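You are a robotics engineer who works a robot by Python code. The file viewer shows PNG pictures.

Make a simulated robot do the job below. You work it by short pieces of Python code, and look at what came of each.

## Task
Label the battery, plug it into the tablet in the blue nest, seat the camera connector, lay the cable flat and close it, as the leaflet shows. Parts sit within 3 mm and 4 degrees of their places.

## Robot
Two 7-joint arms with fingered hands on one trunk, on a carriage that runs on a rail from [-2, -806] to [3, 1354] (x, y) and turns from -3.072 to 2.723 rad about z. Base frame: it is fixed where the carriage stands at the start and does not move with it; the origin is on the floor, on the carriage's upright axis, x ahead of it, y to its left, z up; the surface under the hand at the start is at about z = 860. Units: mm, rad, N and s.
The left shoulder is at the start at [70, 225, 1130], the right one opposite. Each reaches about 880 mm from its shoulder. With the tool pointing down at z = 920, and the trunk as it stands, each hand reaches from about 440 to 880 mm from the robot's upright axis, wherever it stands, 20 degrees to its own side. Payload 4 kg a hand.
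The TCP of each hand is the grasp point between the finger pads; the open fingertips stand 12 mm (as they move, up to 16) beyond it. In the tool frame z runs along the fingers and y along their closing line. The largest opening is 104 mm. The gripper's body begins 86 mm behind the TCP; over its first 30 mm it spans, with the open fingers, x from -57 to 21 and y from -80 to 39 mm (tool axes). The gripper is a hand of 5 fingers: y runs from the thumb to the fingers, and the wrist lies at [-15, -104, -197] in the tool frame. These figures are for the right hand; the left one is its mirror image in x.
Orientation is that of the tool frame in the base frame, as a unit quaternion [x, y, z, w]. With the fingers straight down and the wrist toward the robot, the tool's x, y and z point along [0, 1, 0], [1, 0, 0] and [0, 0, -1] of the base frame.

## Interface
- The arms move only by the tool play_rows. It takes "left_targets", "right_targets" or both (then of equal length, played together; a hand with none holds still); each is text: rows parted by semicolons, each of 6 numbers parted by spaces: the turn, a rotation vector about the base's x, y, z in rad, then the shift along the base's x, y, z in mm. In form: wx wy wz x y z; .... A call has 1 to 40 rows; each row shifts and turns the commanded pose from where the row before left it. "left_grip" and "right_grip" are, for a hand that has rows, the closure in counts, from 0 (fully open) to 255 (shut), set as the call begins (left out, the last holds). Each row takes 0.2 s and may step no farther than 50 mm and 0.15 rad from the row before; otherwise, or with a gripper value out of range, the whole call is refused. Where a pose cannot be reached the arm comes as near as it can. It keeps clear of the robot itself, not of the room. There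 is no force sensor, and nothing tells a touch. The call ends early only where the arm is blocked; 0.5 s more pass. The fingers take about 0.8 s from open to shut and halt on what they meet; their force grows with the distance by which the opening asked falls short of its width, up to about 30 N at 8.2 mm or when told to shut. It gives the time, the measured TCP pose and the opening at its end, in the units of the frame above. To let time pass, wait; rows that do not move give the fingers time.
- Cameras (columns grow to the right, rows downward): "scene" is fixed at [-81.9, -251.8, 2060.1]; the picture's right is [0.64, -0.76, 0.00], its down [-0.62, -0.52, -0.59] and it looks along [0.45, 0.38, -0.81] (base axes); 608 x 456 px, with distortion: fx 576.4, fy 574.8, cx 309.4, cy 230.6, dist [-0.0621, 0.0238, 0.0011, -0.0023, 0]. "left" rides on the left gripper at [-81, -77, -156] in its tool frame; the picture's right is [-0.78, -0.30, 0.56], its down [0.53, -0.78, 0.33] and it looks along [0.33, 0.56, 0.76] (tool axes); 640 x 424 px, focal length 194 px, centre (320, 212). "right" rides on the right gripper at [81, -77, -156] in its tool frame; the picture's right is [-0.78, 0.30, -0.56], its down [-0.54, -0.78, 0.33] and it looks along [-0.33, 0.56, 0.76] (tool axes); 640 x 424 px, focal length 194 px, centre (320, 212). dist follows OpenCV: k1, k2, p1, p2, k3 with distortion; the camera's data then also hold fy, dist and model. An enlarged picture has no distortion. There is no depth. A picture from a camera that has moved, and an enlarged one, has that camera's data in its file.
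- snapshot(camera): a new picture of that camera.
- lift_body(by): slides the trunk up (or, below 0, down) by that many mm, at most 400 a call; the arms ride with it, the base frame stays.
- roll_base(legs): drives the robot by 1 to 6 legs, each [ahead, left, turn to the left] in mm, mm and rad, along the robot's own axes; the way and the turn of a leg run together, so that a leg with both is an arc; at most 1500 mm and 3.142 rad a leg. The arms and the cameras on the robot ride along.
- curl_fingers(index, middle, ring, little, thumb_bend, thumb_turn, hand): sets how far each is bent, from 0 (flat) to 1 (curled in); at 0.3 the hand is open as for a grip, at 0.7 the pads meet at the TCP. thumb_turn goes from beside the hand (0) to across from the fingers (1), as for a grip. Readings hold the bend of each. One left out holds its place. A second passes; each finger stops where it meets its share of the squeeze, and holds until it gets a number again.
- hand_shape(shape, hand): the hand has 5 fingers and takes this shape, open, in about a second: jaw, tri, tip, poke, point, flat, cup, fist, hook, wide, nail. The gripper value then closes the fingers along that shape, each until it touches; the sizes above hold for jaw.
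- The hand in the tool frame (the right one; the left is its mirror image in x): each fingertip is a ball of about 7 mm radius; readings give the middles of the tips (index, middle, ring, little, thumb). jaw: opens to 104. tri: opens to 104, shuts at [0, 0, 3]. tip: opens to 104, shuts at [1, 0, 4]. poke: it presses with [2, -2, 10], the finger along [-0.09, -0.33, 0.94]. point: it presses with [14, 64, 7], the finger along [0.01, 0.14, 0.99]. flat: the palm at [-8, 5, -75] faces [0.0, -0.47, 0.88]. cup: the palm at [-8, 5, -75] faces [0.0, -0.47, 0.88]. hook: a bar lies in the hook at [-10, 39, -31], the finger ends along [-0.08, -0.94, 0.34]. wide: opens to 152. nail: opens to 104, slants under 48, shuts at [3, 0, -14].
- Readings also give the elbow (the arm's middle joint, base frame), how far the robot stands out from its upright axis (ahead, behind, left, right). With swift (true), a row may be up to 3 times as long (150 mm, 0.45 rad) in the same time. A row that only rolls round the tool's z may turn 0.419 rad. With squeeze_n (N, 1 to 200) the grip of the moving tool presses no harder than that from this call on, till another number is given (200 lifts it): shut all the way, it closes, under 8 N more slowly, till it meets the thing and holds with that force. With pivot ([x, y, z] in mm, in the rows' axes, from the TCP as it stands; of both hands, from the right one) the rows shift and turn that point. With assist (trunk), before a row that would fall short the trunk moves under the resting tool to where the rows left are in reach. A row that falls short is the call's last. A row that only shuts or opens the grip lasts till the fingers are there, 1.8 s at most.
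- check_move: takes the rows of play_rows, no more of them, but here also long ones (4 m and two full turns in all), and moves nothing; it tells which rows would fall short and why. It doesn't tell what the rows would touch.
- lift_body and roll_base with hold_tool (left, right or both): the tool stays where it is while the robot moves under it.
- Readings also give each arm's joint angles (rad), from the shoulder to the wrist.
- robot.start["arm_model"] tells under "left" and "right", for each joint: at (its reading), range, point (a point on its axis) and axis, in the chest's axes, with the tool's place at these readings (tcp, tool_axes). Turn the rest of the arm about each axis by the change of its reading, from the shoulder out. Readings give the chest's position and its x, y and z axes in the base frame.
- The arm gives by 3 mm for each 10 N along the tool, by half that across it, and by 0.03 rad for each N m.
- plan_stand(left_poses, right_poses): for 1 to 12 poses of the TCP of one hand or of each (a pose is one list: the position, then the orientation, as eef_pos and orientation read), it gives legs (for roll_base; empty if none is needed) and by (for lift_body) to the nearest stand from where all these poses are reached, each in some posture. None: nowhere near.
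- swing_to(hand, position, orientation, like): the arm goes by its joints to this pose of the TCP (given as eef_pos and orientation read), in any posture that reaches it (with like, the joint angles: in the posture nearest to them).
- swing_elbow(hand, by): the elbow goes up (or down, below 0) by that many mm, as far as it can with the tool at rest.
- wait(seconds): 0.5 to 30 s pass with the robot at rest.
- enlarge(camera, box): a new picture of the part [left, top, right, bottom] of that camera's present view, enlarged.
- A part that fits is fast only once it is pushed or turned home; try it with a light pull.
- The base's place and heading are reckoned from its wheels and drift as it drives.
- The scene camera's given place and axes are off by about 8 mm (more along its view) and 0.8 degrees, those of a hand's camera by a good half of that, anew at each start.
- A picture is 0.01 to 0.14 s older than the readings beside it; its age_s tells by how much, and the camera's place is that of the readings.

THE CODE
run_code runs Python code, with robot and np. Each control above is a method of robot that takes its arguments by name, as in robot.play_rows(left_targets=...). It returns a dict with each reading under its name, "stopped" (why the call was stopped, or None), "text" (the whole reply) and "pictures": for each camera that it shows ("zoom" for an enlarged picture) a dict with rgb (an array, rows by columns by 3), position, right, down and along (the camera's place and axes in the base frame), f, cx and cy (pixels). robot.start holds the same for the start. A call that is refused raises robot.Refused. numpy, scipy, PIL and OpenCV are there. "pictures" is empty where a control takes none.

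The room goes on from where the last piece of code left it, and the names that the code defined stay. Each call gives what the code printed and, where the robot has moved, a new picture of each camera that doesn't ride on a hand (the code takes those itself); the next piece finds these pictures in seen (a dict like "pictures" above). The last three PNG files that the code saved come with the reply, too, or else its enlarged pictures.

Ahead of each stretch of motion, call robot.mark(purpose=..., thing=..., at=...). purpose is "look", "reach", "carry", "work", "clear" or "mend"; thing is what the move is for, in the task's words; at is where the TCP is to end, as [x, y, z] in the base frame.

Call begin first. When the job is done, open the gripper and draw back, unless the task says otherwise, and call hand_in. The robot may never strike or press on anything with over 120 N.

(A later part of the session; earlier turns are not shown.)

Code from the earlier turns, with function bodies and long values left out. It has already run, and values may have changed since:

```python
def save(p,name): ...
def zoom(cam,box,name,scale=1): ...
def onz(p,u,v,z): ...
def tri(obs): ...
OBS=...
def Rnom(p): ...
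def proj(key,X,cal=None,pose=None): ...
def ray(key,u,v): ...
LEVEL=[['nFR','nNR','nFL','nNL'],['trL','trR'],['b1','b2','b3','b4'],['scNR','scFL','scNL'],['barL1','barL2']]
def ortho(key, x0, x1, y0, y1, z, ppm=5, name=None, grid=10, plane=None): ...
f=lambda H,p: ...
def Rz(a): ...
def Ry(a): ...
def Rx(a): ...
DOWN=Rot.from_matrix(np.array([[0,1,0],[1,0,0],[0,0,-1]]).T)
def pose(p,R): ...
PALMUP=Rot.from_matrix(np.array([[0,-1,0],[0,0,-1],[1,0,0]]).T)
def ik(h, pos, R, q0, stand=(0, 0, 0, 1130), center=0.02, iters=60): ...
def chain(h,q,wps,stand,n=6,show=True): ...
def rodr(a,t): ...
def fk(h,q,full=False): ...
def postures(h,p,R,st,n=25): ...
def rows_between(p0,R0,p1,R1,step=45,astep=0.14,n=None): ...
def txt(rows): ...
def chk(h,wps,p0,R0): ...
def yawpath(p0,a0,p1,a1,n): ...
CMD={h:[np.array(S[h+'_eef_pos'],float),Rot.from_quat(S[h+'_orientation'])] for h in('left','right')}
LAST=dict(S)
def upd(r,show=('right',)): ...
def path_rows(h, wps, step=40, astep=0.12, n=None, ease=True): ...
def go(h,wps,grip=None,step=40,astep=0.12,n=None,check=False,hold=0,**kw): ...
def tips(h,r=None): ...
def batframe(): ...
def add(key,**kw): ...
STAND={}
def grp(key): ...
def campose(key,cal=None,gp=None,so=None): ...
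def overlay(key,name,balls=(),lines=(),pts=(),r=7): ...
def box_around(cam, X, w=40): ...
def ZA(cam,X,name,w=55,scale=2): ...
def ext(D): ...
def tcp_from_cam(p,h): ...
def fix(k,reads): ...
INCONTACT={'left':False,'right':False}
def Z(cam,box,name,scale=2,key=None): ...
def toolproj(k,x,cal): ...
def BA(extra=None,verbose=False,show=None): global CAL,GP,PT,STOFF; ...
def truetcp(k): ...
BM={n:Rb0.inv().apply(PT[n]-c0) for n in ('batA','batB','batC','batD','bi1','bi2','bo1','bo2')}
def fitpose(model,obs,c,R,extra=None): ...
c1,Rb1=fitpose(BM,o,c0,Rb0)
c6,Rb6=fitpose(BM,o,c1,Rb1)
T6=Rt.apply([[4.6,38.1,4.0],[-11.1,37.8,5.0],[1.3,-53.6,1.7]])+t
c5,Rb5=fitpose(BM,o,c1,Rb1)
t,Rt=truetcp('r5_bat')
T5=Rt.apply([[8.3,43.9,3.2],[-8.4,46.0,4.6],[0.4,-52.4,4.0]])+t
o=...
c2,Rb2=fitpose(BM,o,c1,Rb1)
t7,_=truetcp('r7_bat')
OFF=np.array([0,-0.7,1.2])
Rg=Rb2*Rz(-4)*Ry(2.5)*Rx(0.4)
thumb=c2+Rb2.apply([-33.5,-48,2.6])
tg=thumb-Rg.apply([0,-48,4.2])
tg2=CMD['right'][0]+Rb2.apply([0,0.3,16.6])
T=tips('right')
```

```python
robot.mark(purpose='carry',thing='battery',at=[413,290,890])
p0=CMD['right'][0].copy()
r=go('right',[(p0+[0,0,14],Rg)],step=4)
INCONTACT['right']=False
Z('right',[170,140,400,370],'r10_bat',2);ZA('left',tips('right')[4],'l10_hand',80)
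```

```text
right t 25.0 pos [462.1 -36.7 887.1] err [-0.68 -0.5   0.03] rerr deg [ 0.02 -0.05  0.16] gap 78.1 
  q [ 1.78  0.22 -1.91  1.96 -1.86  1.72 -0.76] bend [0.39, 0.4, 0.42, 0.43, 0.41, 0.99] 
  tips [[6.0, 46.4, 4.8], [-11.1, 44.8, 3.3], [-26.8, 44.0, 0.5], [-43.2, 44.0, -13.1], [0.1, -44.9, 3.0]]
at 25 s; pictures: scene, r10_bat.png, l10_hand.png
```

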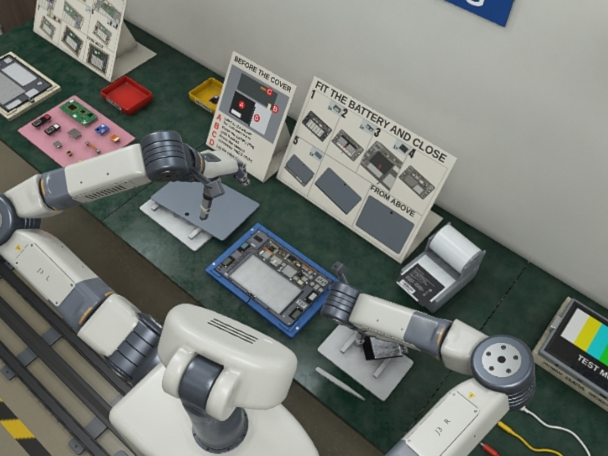

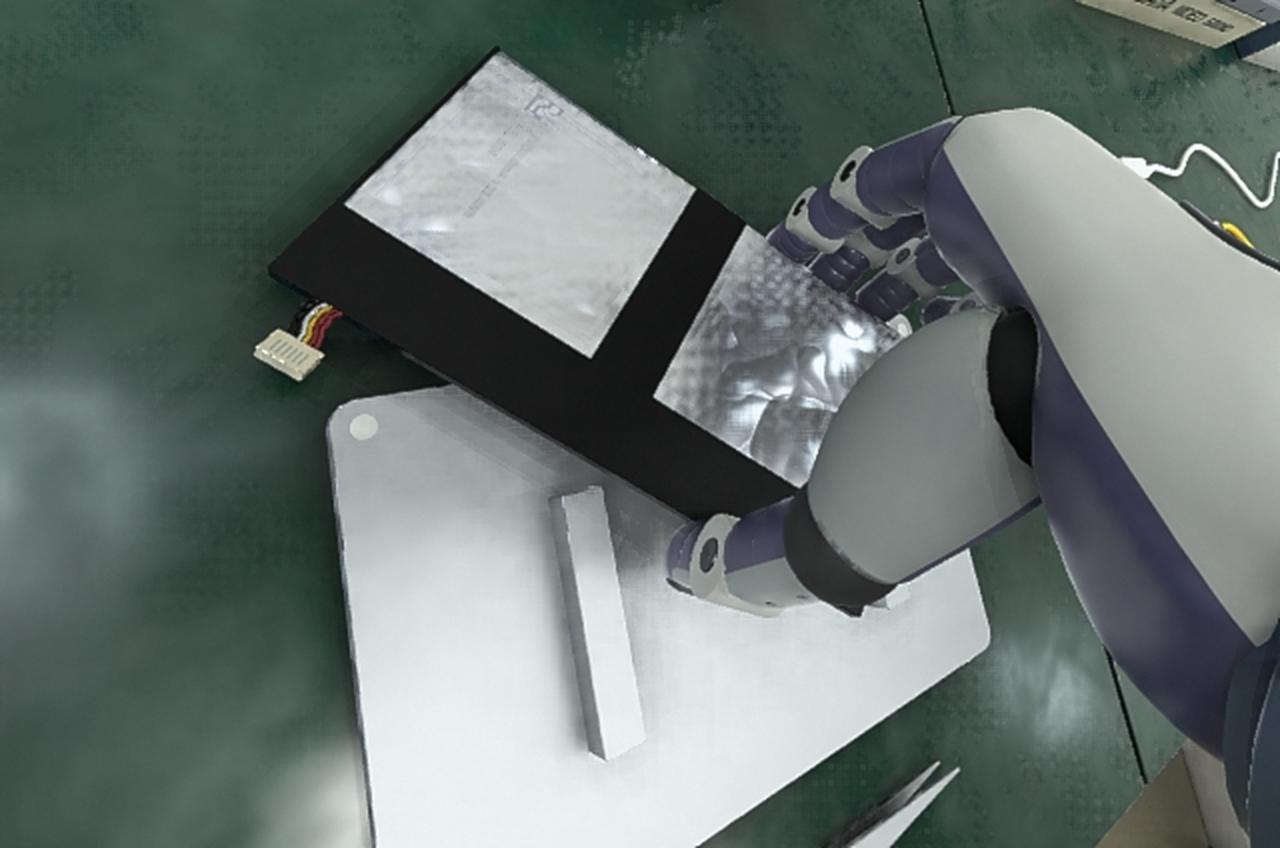

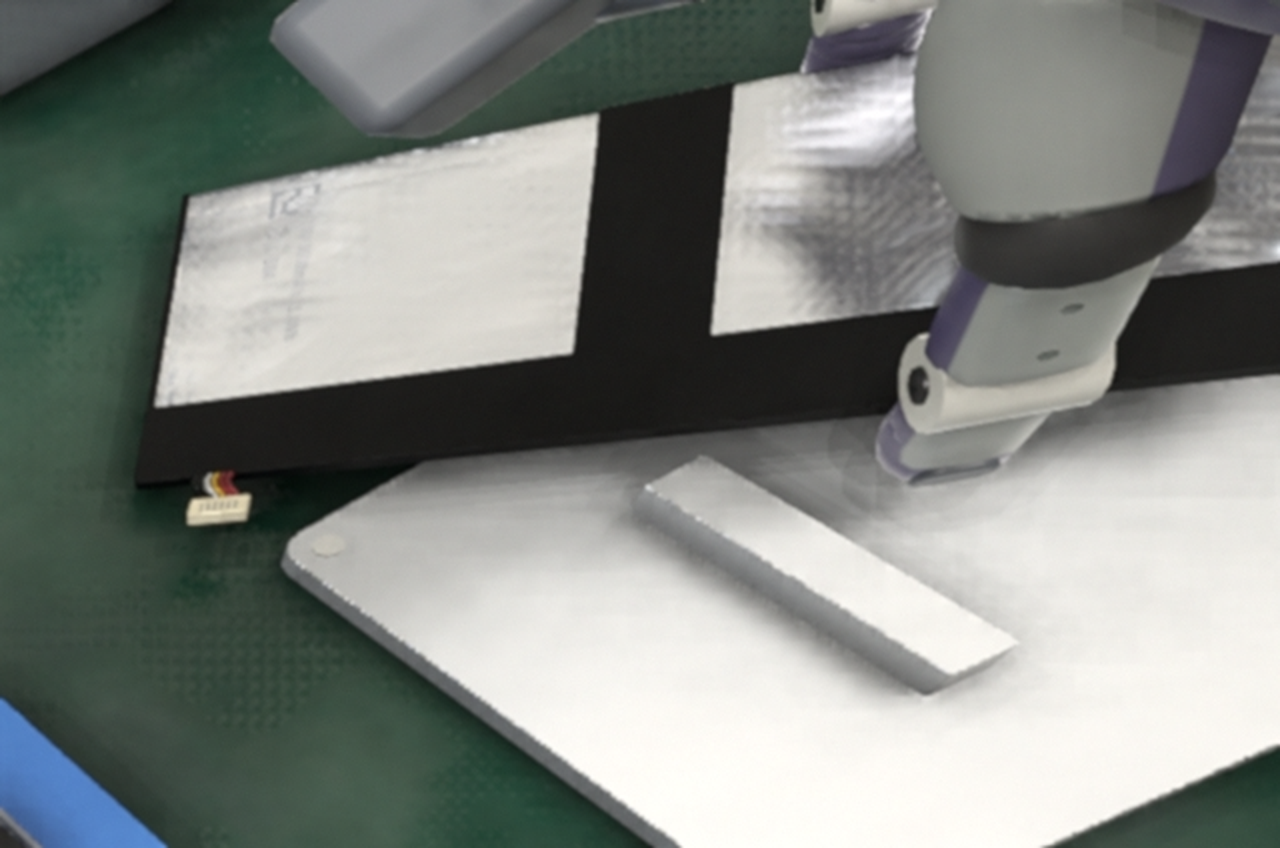

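```python
add('r10_bat',trL=(364,427),barL1=(563,496),barL2=(602,486))
add('r9_bat',trL=(376,421),barL1=(583,495),barL2=(625,484))
BA()
o=[('r10_bat','batA',268,269),('r10_bat','batB',497,46),('r10_bat','bi1',592,358),('r10_bat','bi2',653,397),('r10_bat','bo1',696,189),('r10_bat','bo2',745,224),
('l10_hand','bi1',574,353),('l10_hand','bi2',710,336),('l10_hand','bo1',599,114),('l10_hand','bo2',734,86),('l10_hand','batB',184,196),('l10_hand','batA',135,482)]
c10,Rb10=fitpose(BM,o,c2,Rb2);t,Rt=truetcp('r10_bat');T=Rt.apply(LAST['right_fingertips'])+t
print(t,t-CMD['right'][0],'\n',Rb10.inv().apply(T-c10),np.degrees((Rt.inv()*Rb10).as_rotvec()));print(c10+Rb10.apply([BM['bat'+k] for k in 'ABCD']))
HB=(Rt.inv().apply(c10-t),Rt.inv()*Rb10);print('battery in hand',HB[0])
Z('right',[170,140,400,370],'r11_bat',2)
Rplace=Rz(180)*DOWN*HB[1].inv();pplace=np.array([412,258,886])-Rplace.apply(HB[0]);print(pplace,Rplace.as_matrix())
p0=CMD['right'][0]
for sy in (200,240,280):
    st=(0,sy,0,1131);print(sy)
    w=[(p0+[0,sy,55],Rg),(np.array([440,280,950]),Rz(-110)*DOWN),(pplace+[0,0,50],Rplace),(pplace,Rplace)]
    q,wo=chain('right',LAST['right_joint angles'],w,st,n=5);print(wo)
```

```text
cost 63.5 483 stands {}
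scene [-0.03  1.21 -0.42] [2.71 3.02 4.1 ]
left [-0.04 -0.05  0.37] [ 1.3   0.64 -4.98]
right [ 0.07 -0.14 -0.09] [ 0.19  3.81 -0.93]
px [0.1 1.5 2.5 1.7 2.2 0.4 1.1 2.2 0.4 1.1 1.3 0.8]
[462.2  -36.69 886.86] [-0.58 -0.49 -0.22] 
 [[-20.47  44.19   2.19]
 [-37.71  43.88   2.24]
 [-53.61  44.29   0.88]
 [-71.13  45.75 -11.17]
 [-33.34 -46.38  -0.19]] [-0.9  -5.21  4.26]
[[506.93  67.31 867.96]
 [565.38  12.5  867.24]
 [460.36 -99.4  891.17]
 [401.54 -45.08 891.99]]
battery in hand [29.78  3.85  5.31]
[413.55 288.34 888.61] [[ 0.07 -1.    0.02]
 [-0.99 -0.07 -0.09]
 [ 0.09 -0.01 -1.  ]]
200
   [440 280 950] q [ 1.94 -0.29 -1.99  1.21 -0.96  1.89  0.11] err 0.0 marg 0.11 elbow [ 372.   90. 1239.] wr [ 462.  383. 1147.]
   [413.55 288.34 938.61] q [ 1.78 -0.12 -1.86  1.2  -0.7   1.69  1.19] err 0.0 marg 0.28 elbow [ 399.   35. 1195.] wr [ 513.  329. 1135.]
   [413.55 288.34 888.61] q [ 1.65 -0.12 -1.83  1.19 -0.84  1.67  1.2 ] err 0.0 marg 0.28 elbow [ 405.   35. 1152.] wr [ 513.  329. 1085.]
(np.float64(3.8709427693574033e-13), np.float64(0.10447150476918865))
240
   [440 280 950] q [ 1.99 -0.18 -2.02  1.36 -0.95  1.83  0.11] err 0.0 marg 0.18 elbow [ 377.   94. 1257.] wr [ 462.  383. 1147.]
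   [413.55 288.34 938.61] q [ 1.82 -0.01 -1.9   1.34 -0.69  1.65  1.17] err 0.0 marg 0.36 elbow [ 401.   38. 1208.] wr [ 513.  329. 1135.]
   [413.55 288.34 888.61] q [ 1.68 -0.01 -1.87  1.33 -0.83  1.63  1.19] err 0.0 marg 0.38 elbow [ 408.   36. 1163.] wr [ 513.  329. 1085.]
(np.float64(1.8306517539020443e-12), np.float64(0.1640919865360797))
280
   [440 280 950] q [ 2.02 -0.08 -2.05  1.5  -0.96  1.79  0.11] err 0.0 marg 0.22 elbow [ 378.   99. 1270.] wr [ 462.  383. 1147.]
   [413.55 288.34 938.61] q [ 1.85  0.1  -1.94  1.45 -0.69  1.63  1.14] err 0.0 marg 0.38 elbow [ 399.   41. 1219.] wr [ 513.  329. 1135.]
   [413.55 288.34 888.61] q [ 1.71  0.1  -1.89  1.44 -0.83  1.61  1.17] err 0.0 marg 0.40 elbow [ 408.   39. 1171.] wr [ 513.  329. 1085.]
(np.float64(6.32170581853138e-13), np.float64(0.210699901326993))
at 25 s; pictures: r11_bat.png
```

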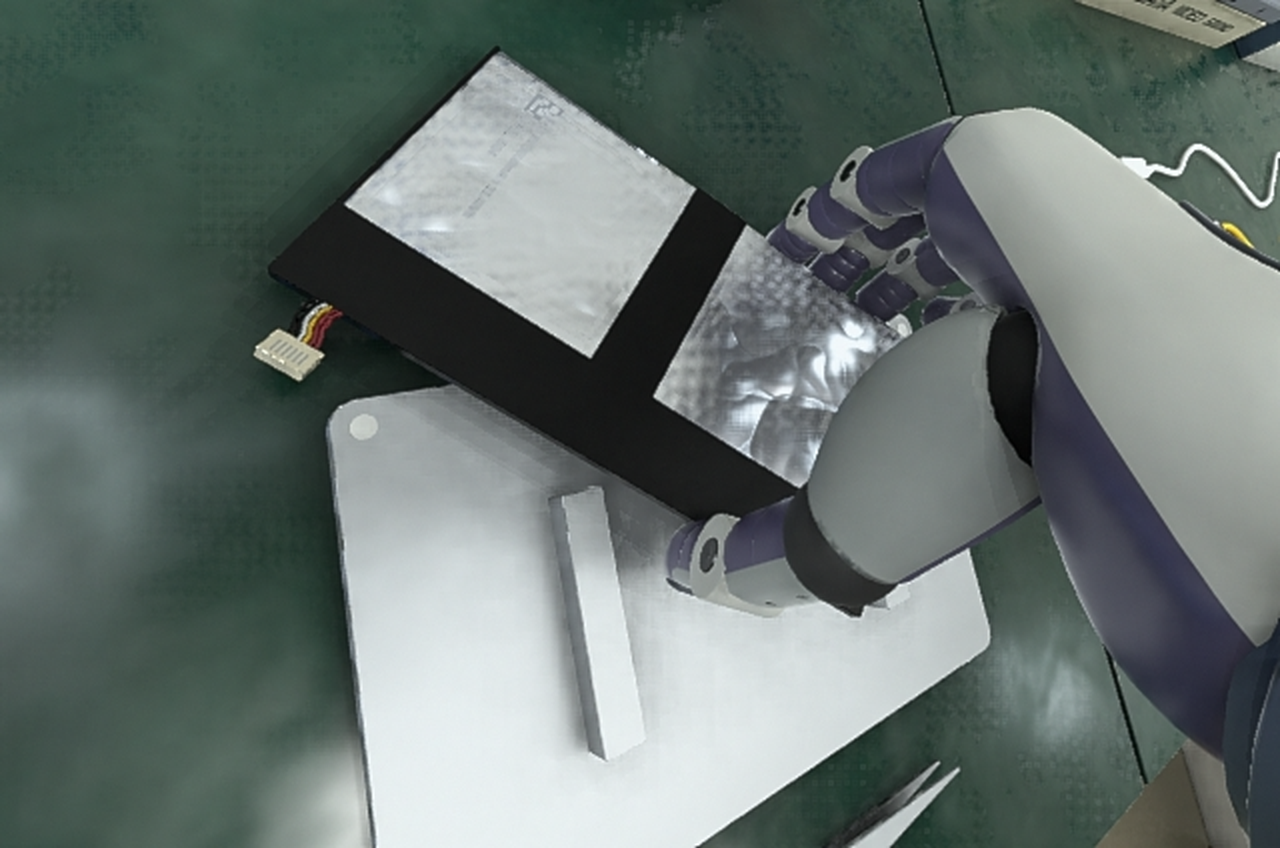

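```python
st=(0,260,0,1131)
w=[(pplace,Rplace),(pplace+[0,0,80],Rplace),([530,-15,917],Rz(-9)*PALMUP),([596,-28,917],Rz(-9)*PALMUP),([560,-20,960],Rz(-9)*PALMUP),([385,295,950],Ry(20)*PALMUP),([385,295,897],Ry(20)*PALMUP),([340,295,890],Ry(20)*PALMUP)]
q,wo=chain('right',[1.7,0.05,-1.88,1.38,-0.83,1.62,1.18],w,st,n=6);print(wo)
yaw=np.degrees(np.arctan2(*Rb10.apply([0,1,0])[[1,0]]));print(yaw)
Rlev=Rz(yaw)*DOWN*HB[1].inv()
r=go('right',[(CMD['right'][0]+[0,0,48],Rlev)],step=12,astep=0.04)
Z('right',[170,140,400,370],'r12_bat',2)
```

```text
[413.55 288.34 968.61] q [ 1.85  0.06 -1.85  1.39 -0.69  1.7   1.2 ] err 0.0 marg 0.31 elbow [ 398.   35. 1221.] wr [ 513.  329. 1165.]
   [530 -15 917] q [ 1.5   1.11 -1.93  2.36 -2.86  1.33  1.72] err 0.0 marg 0.00 elbow [ 238. -260. 1112.] wr [ 337.   31. 1021.]
   [596 -28 917] q [ 1.25  1.07 -1.56  2.14 -2.79  1.23  1.5 ] err 0.0 marg 0.07 elbow [ 241. -254. 1074.] wr [ 403.   18. 1021.]
   [560 -20 960] q [ 1.28  1.12 -1.49  2.31 -2.71  1.36  1.47] err 0.0 marg 0.16 elbow [ 229. -263. 1085.] wr [ 367.   26. 1064.]
   [385 295 950] q [ 1.9  -0.01 -1.81  2.25 -1.91  1.55  2.3 ] err 0.0 marg 0.26 elbow [ 393.   58. 1235.] wr [ 235.  310. 1116.]
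   [385 295 897] q [ 1.77 -0.05 -1.93  2.23 -2.07  1.55  2.35] err 0.0 marg 0.29 elbow [ 403.   70. 1193.] wr [ 235.  310. 1063.]
   [340 295 890] q [ 1.74 -0.14 -1.92  2.29 -2.06  1.63  2.49] err 0.0 marg 0.22 elbow [ 400.  102. 1179.] wr [ 190.  310. 1056.]
(np.float64(6.678148880932894e-13), np.float64(0.004788612863288133))
-43.2497276410482
right t 26.4 pos [463.1 -37.9 936.6] err [ 0.32 -1.7   1.53] rerr deg [-0.12 -0.11  0.21] gap 78.1 
  q [ 1.86  0.3  -1.84  2.08 -1.89  1.72 -0.68] bend [0.39, 0.4, 0.41, 0.43, 0.41, 0.99] 
  tips [[6.0, 46.4, 4.8], [-11.1, 44.8, 3.3], [-27.1, 44.7, 0.5], [-43.2, 44.0, -13.1], [0.1, -44.9, 3.0]]
at 26 s; pictures: scene, r12_bat.png
```

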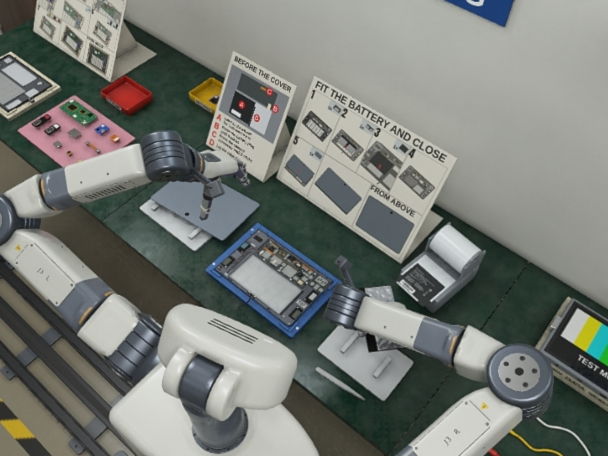

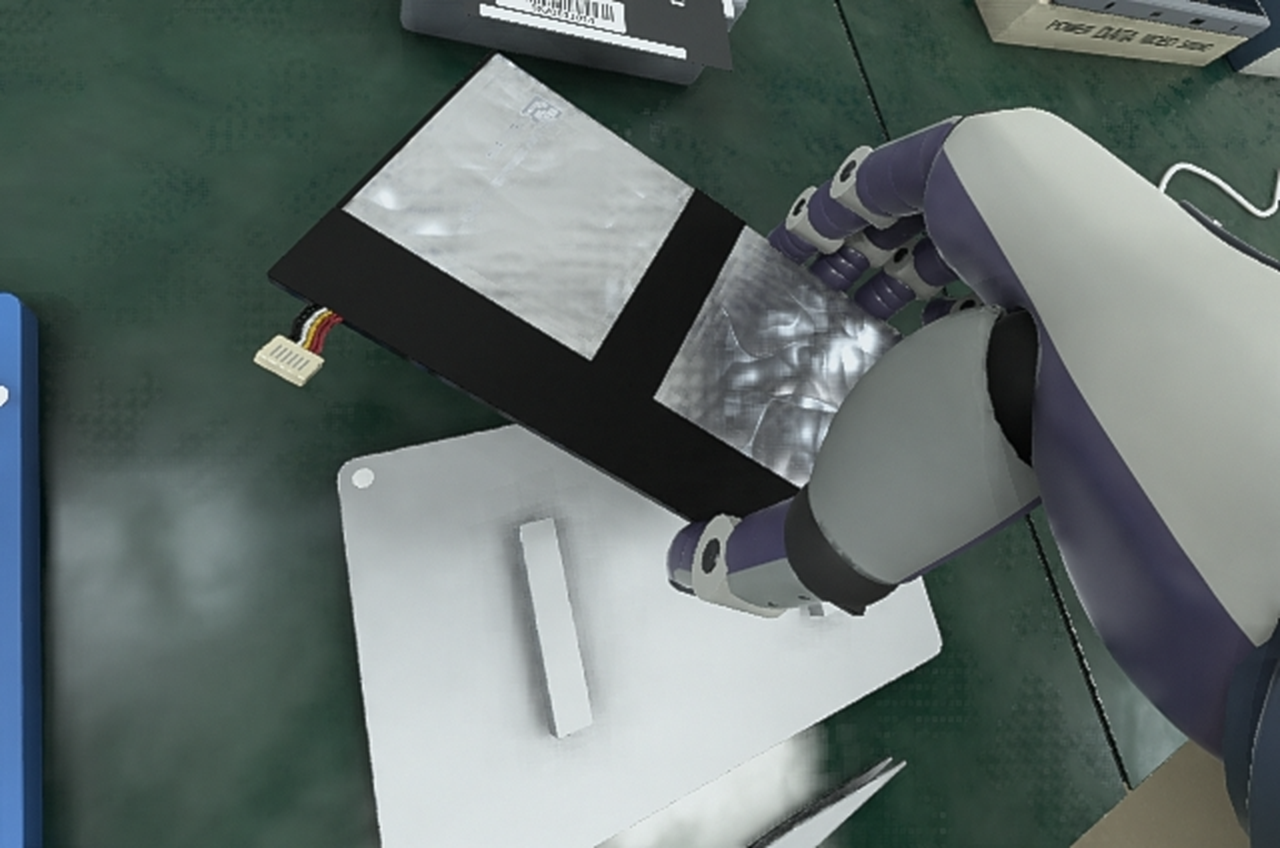

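```python
pre={h:np.array(LAST[h+'_eef_pos']) for h in CMD};base0=np.array(LAST['robot x, y, heading']);ch0=np.array(LAST['chest position'])
r=robot.roll_base(legs=[[0,240,0]]);print(r['text'])
CURST=1
d=np.array(r['chest position'])-ch0;print(d,np.array(r['robot x, y, heading'])-base0)
for h in CMD: CMD[h][0]=CMD[h][0]+[d[0],d[1],0]
upd(r,('right','left'))
Rmid=Rz(-112)*DOWN*HB[1].inv()
go('right',[([440,245,935],Rmid),(pplace+[0,0,40],Rplace)],check=True,step=25,astep=0.1)
Z('right',[170,140,400,370],'r13_bat',2)
```

```text
time_s: 28.8
left_eef_pos: [396.4, 587.0, 1136.8]
left_orientation: [0.705, 0.709, 0.001, 0.0]
left_finger_gap: 103.7
left_shape: jaw
left_bend: [0.3, 0.3, 0.3, 0.3, 0.3, 0.97]
left_fingertips: [[-5.9, 58.0, 2.6], [10.5, 58.8, 4.0], [28.8, 60.1, -0.5], [42.1, 56.9, -19.0], [0.1, -59.2, 1.7]]
left_joint angles: [0.3, 1.857, 0.304, 2.21, 1.758, -1.368, 0.712]
left_elbow: [54.1, 789.7, 1232.4]
right_eef_pos: [464.1, 205.0, 936.1]
right_orientation: [0.9, 0.434, 0.039, -0.025]
right_finger_gap: 77.3
right_shape: jaw
right_bend: [0.39, 0.42, 0.43, 0.43, 0.41, 0.99]
right_fingertips: [[6.0, 46.4, 4.8], [-10.7, 43.9, 4.0], [-27.0, 43.1, 0.4], [-43.2, 44.0, -13.1], [-0.4, -44.7, 2.9]]
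right_joint angles: [1.861, 0.298, -1.834, 2.075, -1.883, 1.716, -0.681]
right_elbow: [389.5, -64.0, 1219.0]
trunk travel left (down, up): [-624.0, 316.0]
robot x, y, heading: [2.8, 242.1, 0.005]
stands out: [517.0, 228.0, 1335.0, 1267.0]
chest position: [-0.1, 239.9, 1129.9]
chest axes: [[1.0, 0.0056, 0.0], [-0.0056, 1.0, 0.0005], [0.0, -0.0005, 1.0]]
[ -0.1 240.9   0. ] [ -1.6  242.6    0.01]
right t 28.8 pos [464.1 205.  936.1] err [1.42 0.3  1.03] rerr deg [-0.02 -0.07  0.47] gap 77.3 
  q [ 1.86  0.3  -1.83  2.08 -1.88  1.72 -0.68] bend [0.39, 0.42, 0.43, 0.43, 0.41, 0.99] 
  tips [[6.0, 46.4, 4.8], [-10.7, 43.9, 4.0], [-27.0, 43.1, 0.4], [-43.2, 44.0, -13.1], [-0.4, -44.7, 2.9]]
left t 28.8 pos [ 396.4  587.  1136.8] err [-2.5  0.9 -0.4] rerr deg [-0.   -0.    0.32] gap 103.7 
  q [ 0.3   1.86  0.3   2.21  1.76 -1.37  0.71] bend [0.3, 0.3, 0.3, 0.3, 0.3, 0.97] 
  tips [[-5.9, 58.0, 2.6], [10.5, 58.8, 4.0], [28.8, 60.1, -0.5], [42.1, 56.9, -19.0], [0.1, -59.2, 1.7]]
25 rows: every row is in reach
right fingertips at the last pose, as now bent (base frame): [[368.0, 279.0, 925.0], [369.0, 296.0, 925.0], [369.0, 313.0, 927.0], [367.0, 330.0, 939.0], [458.0, 293.0, 928.0]]
at 29 s; pictures: scene, r13_bat.png
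```

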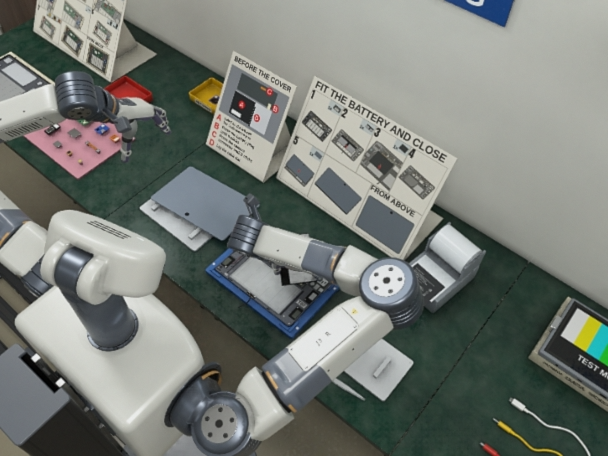

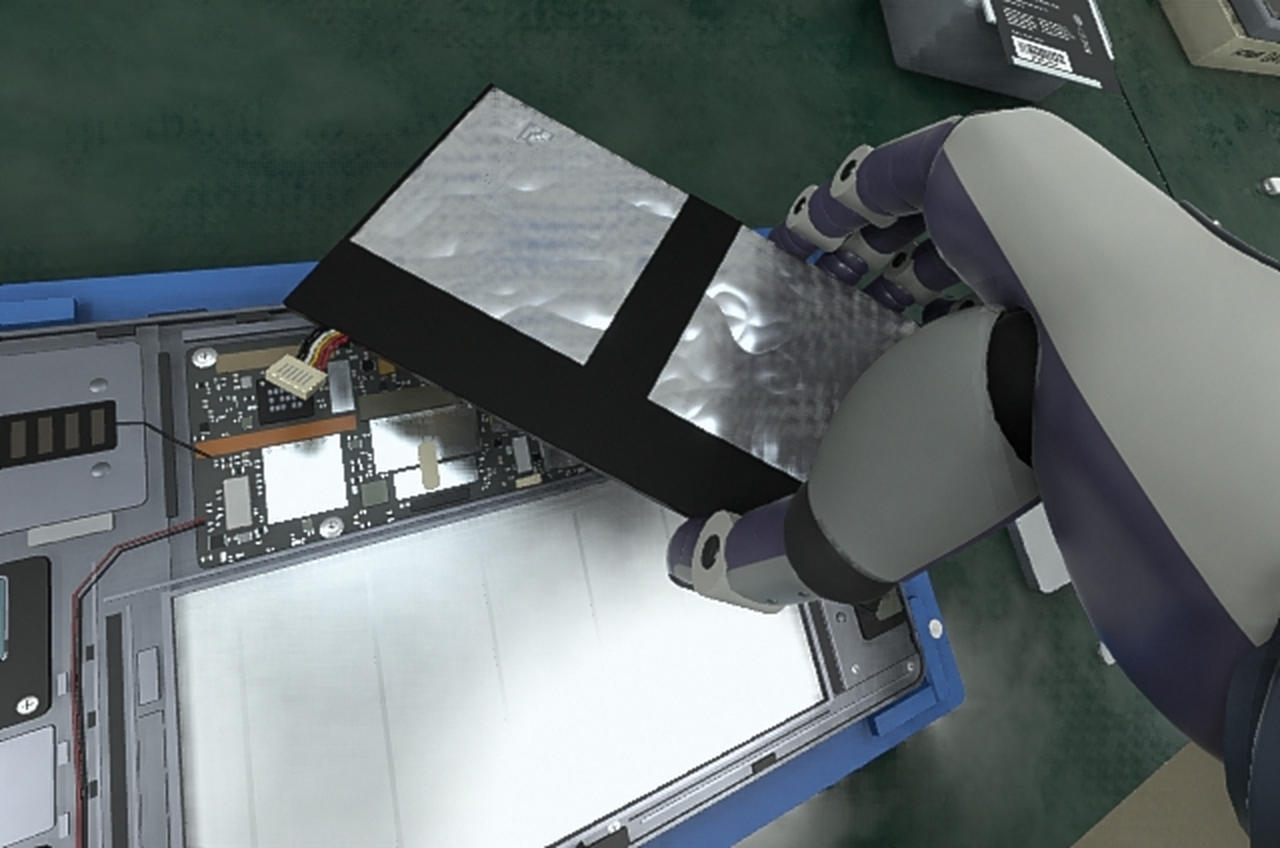

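```python
for h in CMD:
    Q=Rz(0.32);cc=np.array([0,241,0]);CMD[h]=[Q.apply(CMD[h][0]-cc)+cc,Q*CMD[h][1]]
STAND['r13_bat']=1
add('r13_bat',nNR=(936,628),scNR=(910,667),scb=(855,669),b5=(204,357),b6=(331,527),sp3=(27,705),labNR=(1118,95),stripR=(1102,87))
add('s_t',b5=(579,239),b6=(538,353),sp3=(396,303));add('l_t',b5=(269,391),b6=(376,461),sp3=(276,567))
LEVEL[2]+=['b5','b6']
BA(show=['n'])
def inhand(key,obs,HB):
    t,Rt=truetcp(key);c,R=fitpose(BM,[(key,n,u,v) for n,(u,v) in obs.items()],t+Rt.apply(HB[0]),Rt*HB[1])
    HBn=(Rt.inv().apply(c-t),Rt.inv()*R);print('in hand',HBn[0],np.degrees(HBn[1].as_rotvec()),'tcp',t,'tcp-cmd',t-CMD['right'][0]);print(c+R.apply([BM['bat'+k] for k in 'ABCD']))
    print('tips in battery',R.inv().apply(Rt.apply(LAST['right_fingertips'])+t-c))
    return HBn
HB13=inhand('r13_bat',dict(batA=(283,302),batB=(491,84),bi1=(585,364),bi2=(648,398),bo1=(690,194),bo2=(742,225)),HB)
```

```text
cost 69.9 522 stands {0: array([ 1.12, -0.5 , -0.  ])}
scene [-0.03  1.29 -0.33] [2.11 2.86 4.77]
left [-0.04 -0.06  0.35] [ 1.52  0.74 -4.88]
right [ 0.1  -0.12 -0.11] [ 0.07  3.9  -0.98]
nFR [508.64 123.64 871.97] sd [1.1  1.25 1.32] px [0.6, 0.2, 0.8, 0.3, 0.2]
nNR [372.68 123.95 871.99] sd [1.08 1.29 1.32] px [1.1, 0.8, 0.7, 0.5]
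nFL [509.28 390.14 871.96] sd [1.3  1.27 1.34] px [0.6, 0.1, 0.5, 0.4]
nNL [373.1  390.35 871.95] sd [1.26 1.27 1.34] px [0.6, 0.2, 0.5, 0.6]
labNR [577.05 -72.24 917.81] sd [1.46 1.6  1.2 ] px [1.5, 1.7, 0.4, 0.9, 2.9, 0.9, 0.4, 0.9, 3.6]
px [0.3 0.4 0.6 0.5 1.8 1.4]
in hand [29.48  4.15  8.29] [ -2.36 -16.27   4.25] tcp [463.21 204.46 936.18] tcp-cmd [ 0.34 -2.82  1.11]
[[507.96 308.32 914.38]
 [566.86 254.05 917.01]
 [462.62 142.79 946.67]
 [403.36 196.57 944.16]]
tips in battery [[-20.11  43.86   4.53]
 [-36.52  42.54   8.38]
 [-53.19  43.02   9.49]
 [-72.38  45.7    1.13]
 [-33.96 -46.38   1.76]]
at 29 s; pictures: none, as the robot has not moved
```

```python
ZA('right',[455,338,874],'r13_c1',54);ZA('right',[372,181,874],'r13_c2',40)
print(PT['sock'],PT['camCon'],PT['cabRoot'],PT['cabTip'])
```

```text
[467.31 194.86 876.17] [502.22 232.68 884.86] [367.69 259.27 880.28] [310.4  243.84 913.08]
at 29 s; pictures: r13_c1.png, r13_c2.png
```

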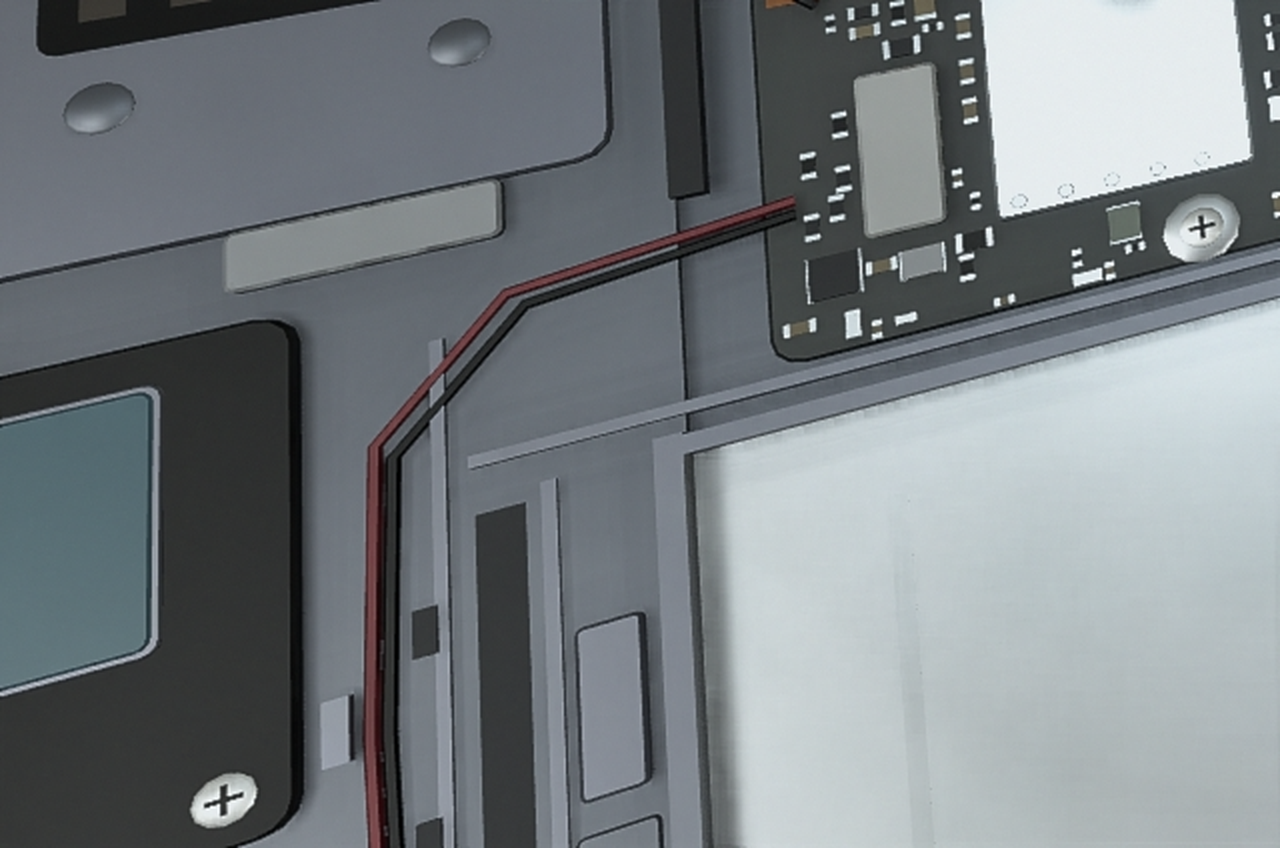

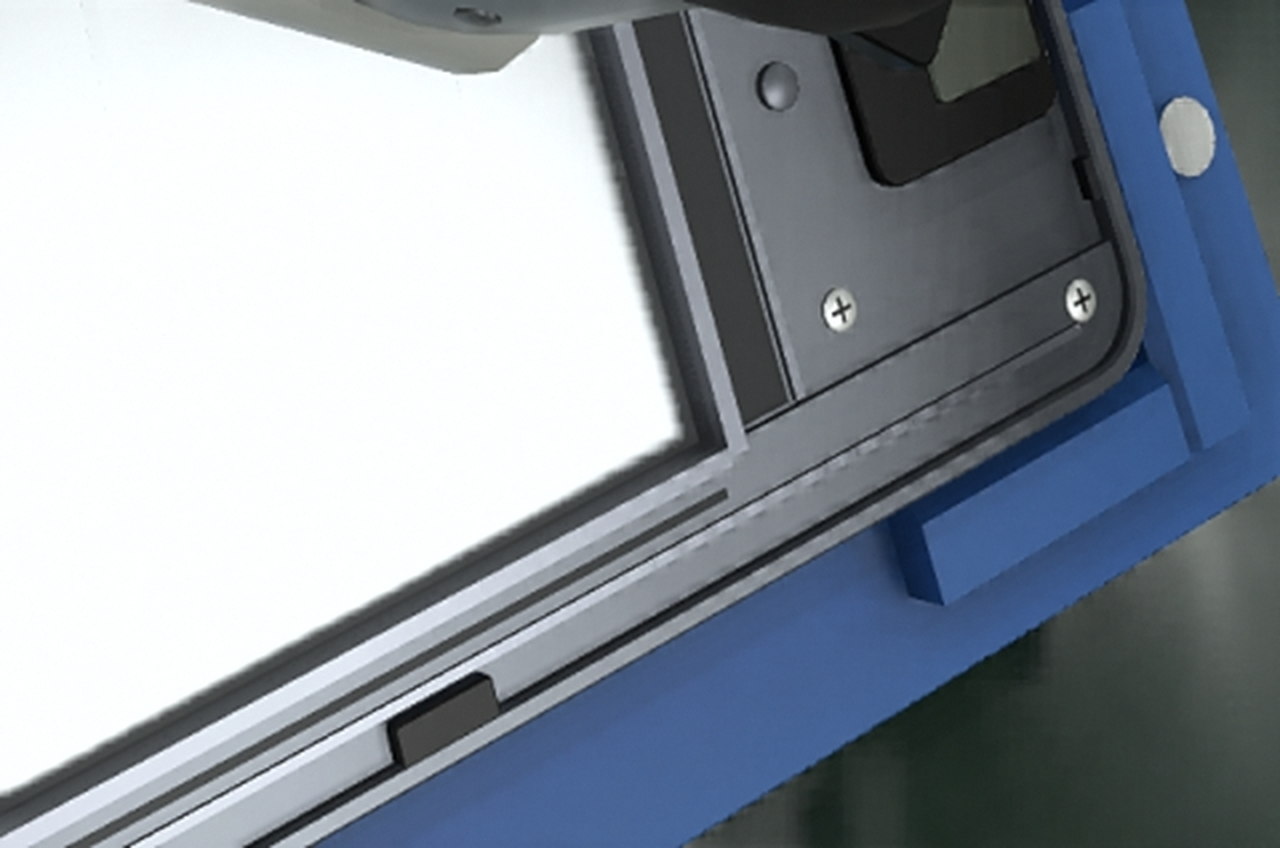

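```python
add('r13_c1',bayFL=(684,453),b6=(1202,227),sp3=(224,800));add('r13_c2',bayNR=(728,448),scb=(840,309),scNR=(1081,300),nNR=(1188,137),floorNR=(700,437))
add('s_t2',bayFL=(583,110),bayNR=(898,829),b6=(720,173),sp3=(454,83),scb=(961,857),b3=(1042,409),nNL=(112,228),sp1=(1122,753),scNL=(166,272),b4=(975,159))
BA(show=['bay','sc','b','sp'])
z=PT['bayNR'][2]
print(onz('s_t2',300,370,z),onz('s_t2',1172,542,z))
print('floor',[onz('r13_c2',700,437,zz) for zz in (z-2,z-3,z-4)])
print('rim',onz('r13_c2',700,607,879),onz('r13_c2',1138,270,879))
```

```text
cost 80.1 562 stands {0: array([ 1.05,  0.01, -0.  ])}
scene [-0.08  1.3  -0.35] [1.23 1.42 4.64]
left [-0.04 -0.06  0.34] [ 1.58  0.81 -4.85]
right [ 0.12 -0.11 -0.12] [ 0.03  3.96 -1.02]
scNR [367.6  144.54 878.08] sd [0.84 1.11 1.27] px [0.3, 0.4, 1.1, 0.8, 0.5]
scb [374.63 165.45 876.95] sd [0.82 1.06 1.26] px [0.6, 0.6, 0.5, 0.5, 0.5, 0.4]
sp1 [410.58 155.97 878.53] sd [0.83 1.06 1.33] px [0.7, 0.4, 0.7, 0.2]
sp2 [438.52 156.31 878.74] sd [0.83 1.06 1.41] px [0.7, 0.3, 0.6]
b1 [508.4  184.21 876.03] sd [0.86 1.04 1.36] px [0.5, 0.9, 0.5]
b2 [476.48 183.37 876.01] sd [0.83 1.03 1.36] px [0.2, 0.5, 0.9]
b3 [459.67 218.45 876.06] sd [0.81 0.99 1.35] px [1.1, 0.3, 0.7, 1.0]
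b4 [495.73 267.39 876.06] sd [0.85 0.98 1.36] px [0.2, 0.5, 0.8, 0.8]
scFL [511.72 370.43 878.08] sd [1.09 1.12 1.3 ] px [0.5, 0.6]
scNL [369.85 371.67 878.09] sd [1.01 1.1  1.3 ] px [0.5, 0.7, 0.2]
batA [510.    58.5  862.04] sd [0.96 1.18 1.4 ] px [0.6, 0.5, 1.7, 0.9, 0.3]
batB [577.64  15.65 861.22] sd [1.12 1.31 1.41] px [0.1, 0.9, 1.3, 0.4]
batC [ 494.98 -114.59  877.74] sd [1.33 1.53 1.27] px [0.6, 0.8, 1.0, 0.5]
batD [427.02 -72.37 877.62] sd [1.22 1.45 1.28] px [1.3, 1.3, 0.7]
bi1 [492.45  -6.83 868.98] sd [1.07 1.3  1.26] px [0.3, 0.6, 0.7, 0.6, 0.6, 1.1]
bi2 [483.12 -21.88 870.28] sd [1.1  1.32 1.24] px [0.7, 0.5, 0.5, 1.4, 0.5, 0.5]
bo1 [542.73 -38.41 868.76] sd [1.18 1.39 1.31] px [0.4, 0.8, 0.7, 0.7, 0.9]
bo2 [533.48 -53.7  869.96] sd [1.21 1.41 1.3 ] px [0.4, 0.7, 0.4, 0.5, 0.5]
labNR [577.06 -71.69 917.79] sd [1.28 1.46 1.19] px [1.6, 1.7, 0.3, 0.9, 2.8, 0.9, 0.4, 0.9, 3.6]
bcR [588.96 -34.06 918.15] sd [1.23 1.41 1.28] px [1.3, 2.0, 1.4, 1.2]
barL1 [448.49  16.82 873.26] sd [1.   1.25 1.22] px [0.4, 0.9, 3.4, 1.9, 2.2, 1.7, 1.4, 0.3, 1.2]
barL2 [448.22   7.21 873.32] sd [1.02 1.27 1.21] px [1.6, 0.3, 1.1, 1.9, 0.9, 0.9, 0.8, 0.1, 0.7]
b5 [508.7  327.47 876.04] sd [0.94 0.98 1.36] px [0.6, 0.4, 0.6]
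b6 [459.76 304.36 876.05] sd [0.83 0.94 1.36] px [0.2, 0.7, 2.0, 0.3, 0.8]
sp3 [439.82 359.06 878.83] sd [0.91 1.01 1.55] px [0.2, 0.6, 1.3, 0.1, 0.3]
bayFL [453.3  336.51 875.41] sd [0.88 0.97 1.55] px [0.3, 1.3]
bayNR [370.27 178.58 878.06] sd [0.82 1.06 1.27] px [0.8, 4.4]
[370.73 335.38 878.06] [452.45 178.71 878.06]
floor [array([371.11, 179.49, 876.06]), array([370.79, 178.93, 875.06]), array([370.47, 178.37, 874.06])]
rim [362.39 184.75 879.  ] [367.86 139.01 879.  ]
at 29 s; pictures: none, as the robot has not moved
```

```python
BAY=np.array([411.6,257.4]);BAYYAW=np.degrees(np.arctan2(PT['nFL'][0]+PT['nNL'][0]-PT['nFR'][0]-PT['nNR'][0],PT['nFL'][1]+PT['nNL'][1]-PT['nFR'][1]-PT['nNR'][1]))*-1;print(BAYYAW)
def bat_target(HB,tilt,up):
    R=Rz(BAYYAW)*Rz(180)*DOWN*Ry(-tilt)
    # middle of the plug end's bottom edge goes 1 mm from the right wall, on the floor
    e=np.array([411.4,179.7,873.6+up]);c=e-R.apply([78,0,3.5])
    Rt=R*HB[1].inv();return c-Rt.apply(HB[0]),Rt,c,R
pt,Rt_,cb,Rbt=bat_target(HB13,9.5,22);print(pt,cb+Rbt.apply([BM['bat'+k] for k in 'ABCD']))
OFF=np.array([0.3,-2.3,1.1])
Rmid=Rz(-112)*DOWN*Ry(-10)*HB13[1].inv()
wps=[([440,248,934],Rmid),(pt-OFF,Rt_)]
go('right',wps,check=True,step=25,astep=0.13)
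r=go('right',wps,step=25,astep=0.13)
Z('right',[150,130,410,380],'r14_bat',2)
```

```text
-0.08883819190283815
[413.29 286.52 916.81] [[451.46 179.31 899.09]
 [371.34 179.3  899.07]
 [371.6  332.49 924.71]
 [451.67 333.11 924.83]]
20 rows: every row is in reach
right fingertips at the last pose, as now bent (base frame): [[367.0, 277.0, 911.0], [369.0, 294.0, 910.0], [369.0, 311.0, 912.0], [366.0, 328.0, 923.0], [457.0, 290.0, 916.0]]
right t 33.3 pos [413.6 287.4 915.7] err [ 0.61 -1.42 -0.01] rerr deg [ 0.12  0.1  -0.05] gap 77.9 
  q [ 1.7   0.02 -1.78  1.36 -0.86  1.69  1.27] bend [0.39, 0.42, 0.43, 0.43, 0.41, 0.99] 
  tips [[6.0, 46.4, 4.8], [-10.5, 43.4, 4.1], [-26.7, 41.6, -0.4], [-43.6, 44.2, -12.8], [-0.2, -43.9, 3.0]]
at 33 s; pictures: scene, r14_bat.png
```

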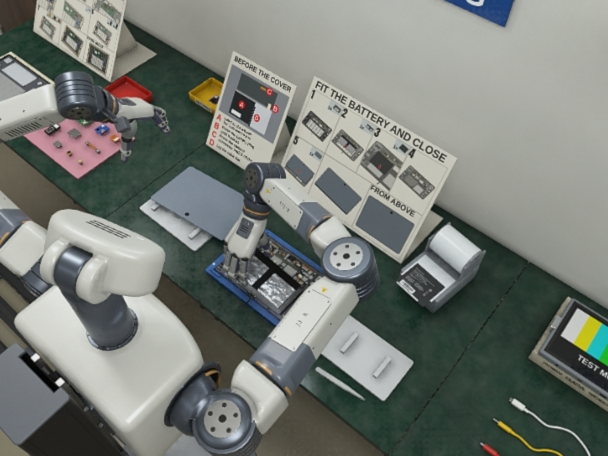

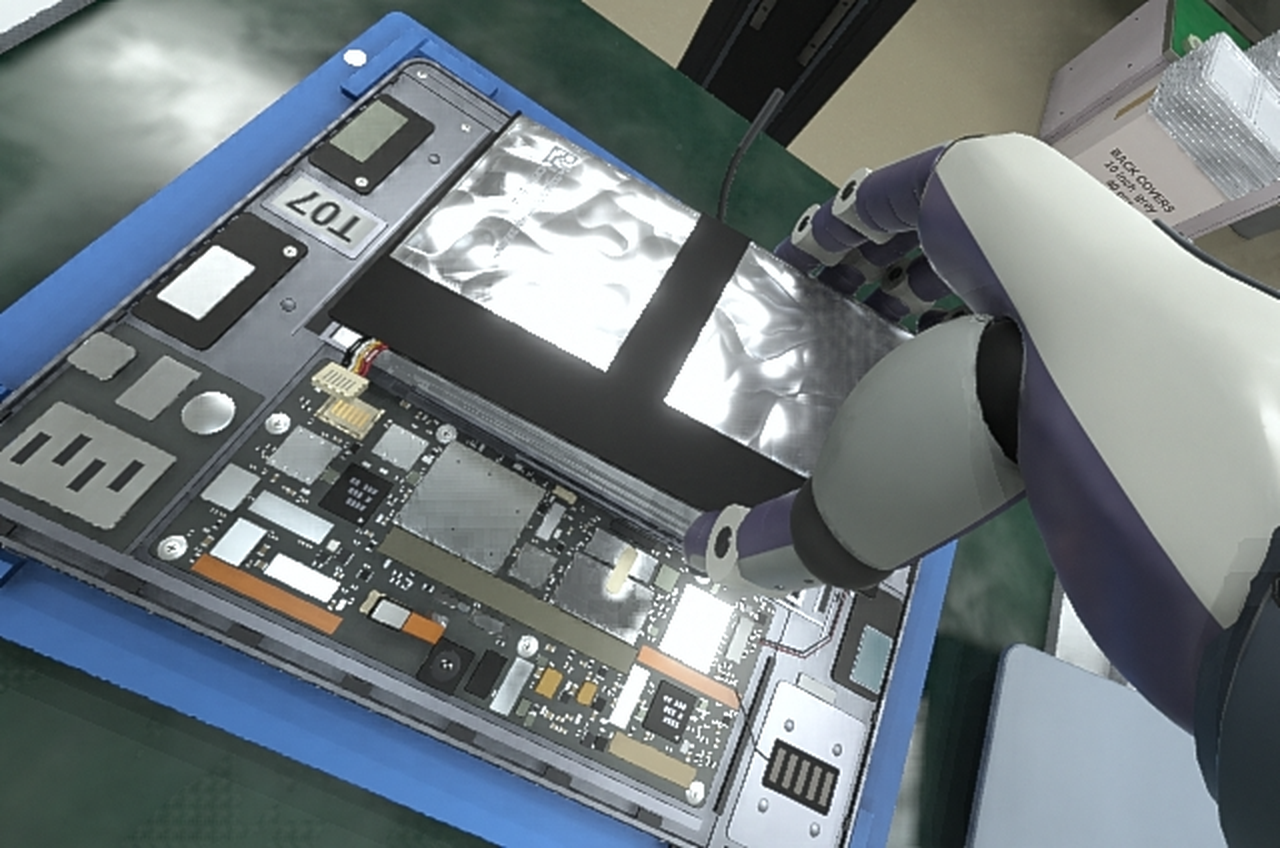

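```python
Z('scene',[225,235,315,320],'s14_bat',2)
ZA('right',[411,185,885],'r14_end',75)
```

```text
at 33 s; pictures: s14_bat.png, r14_end.png
```

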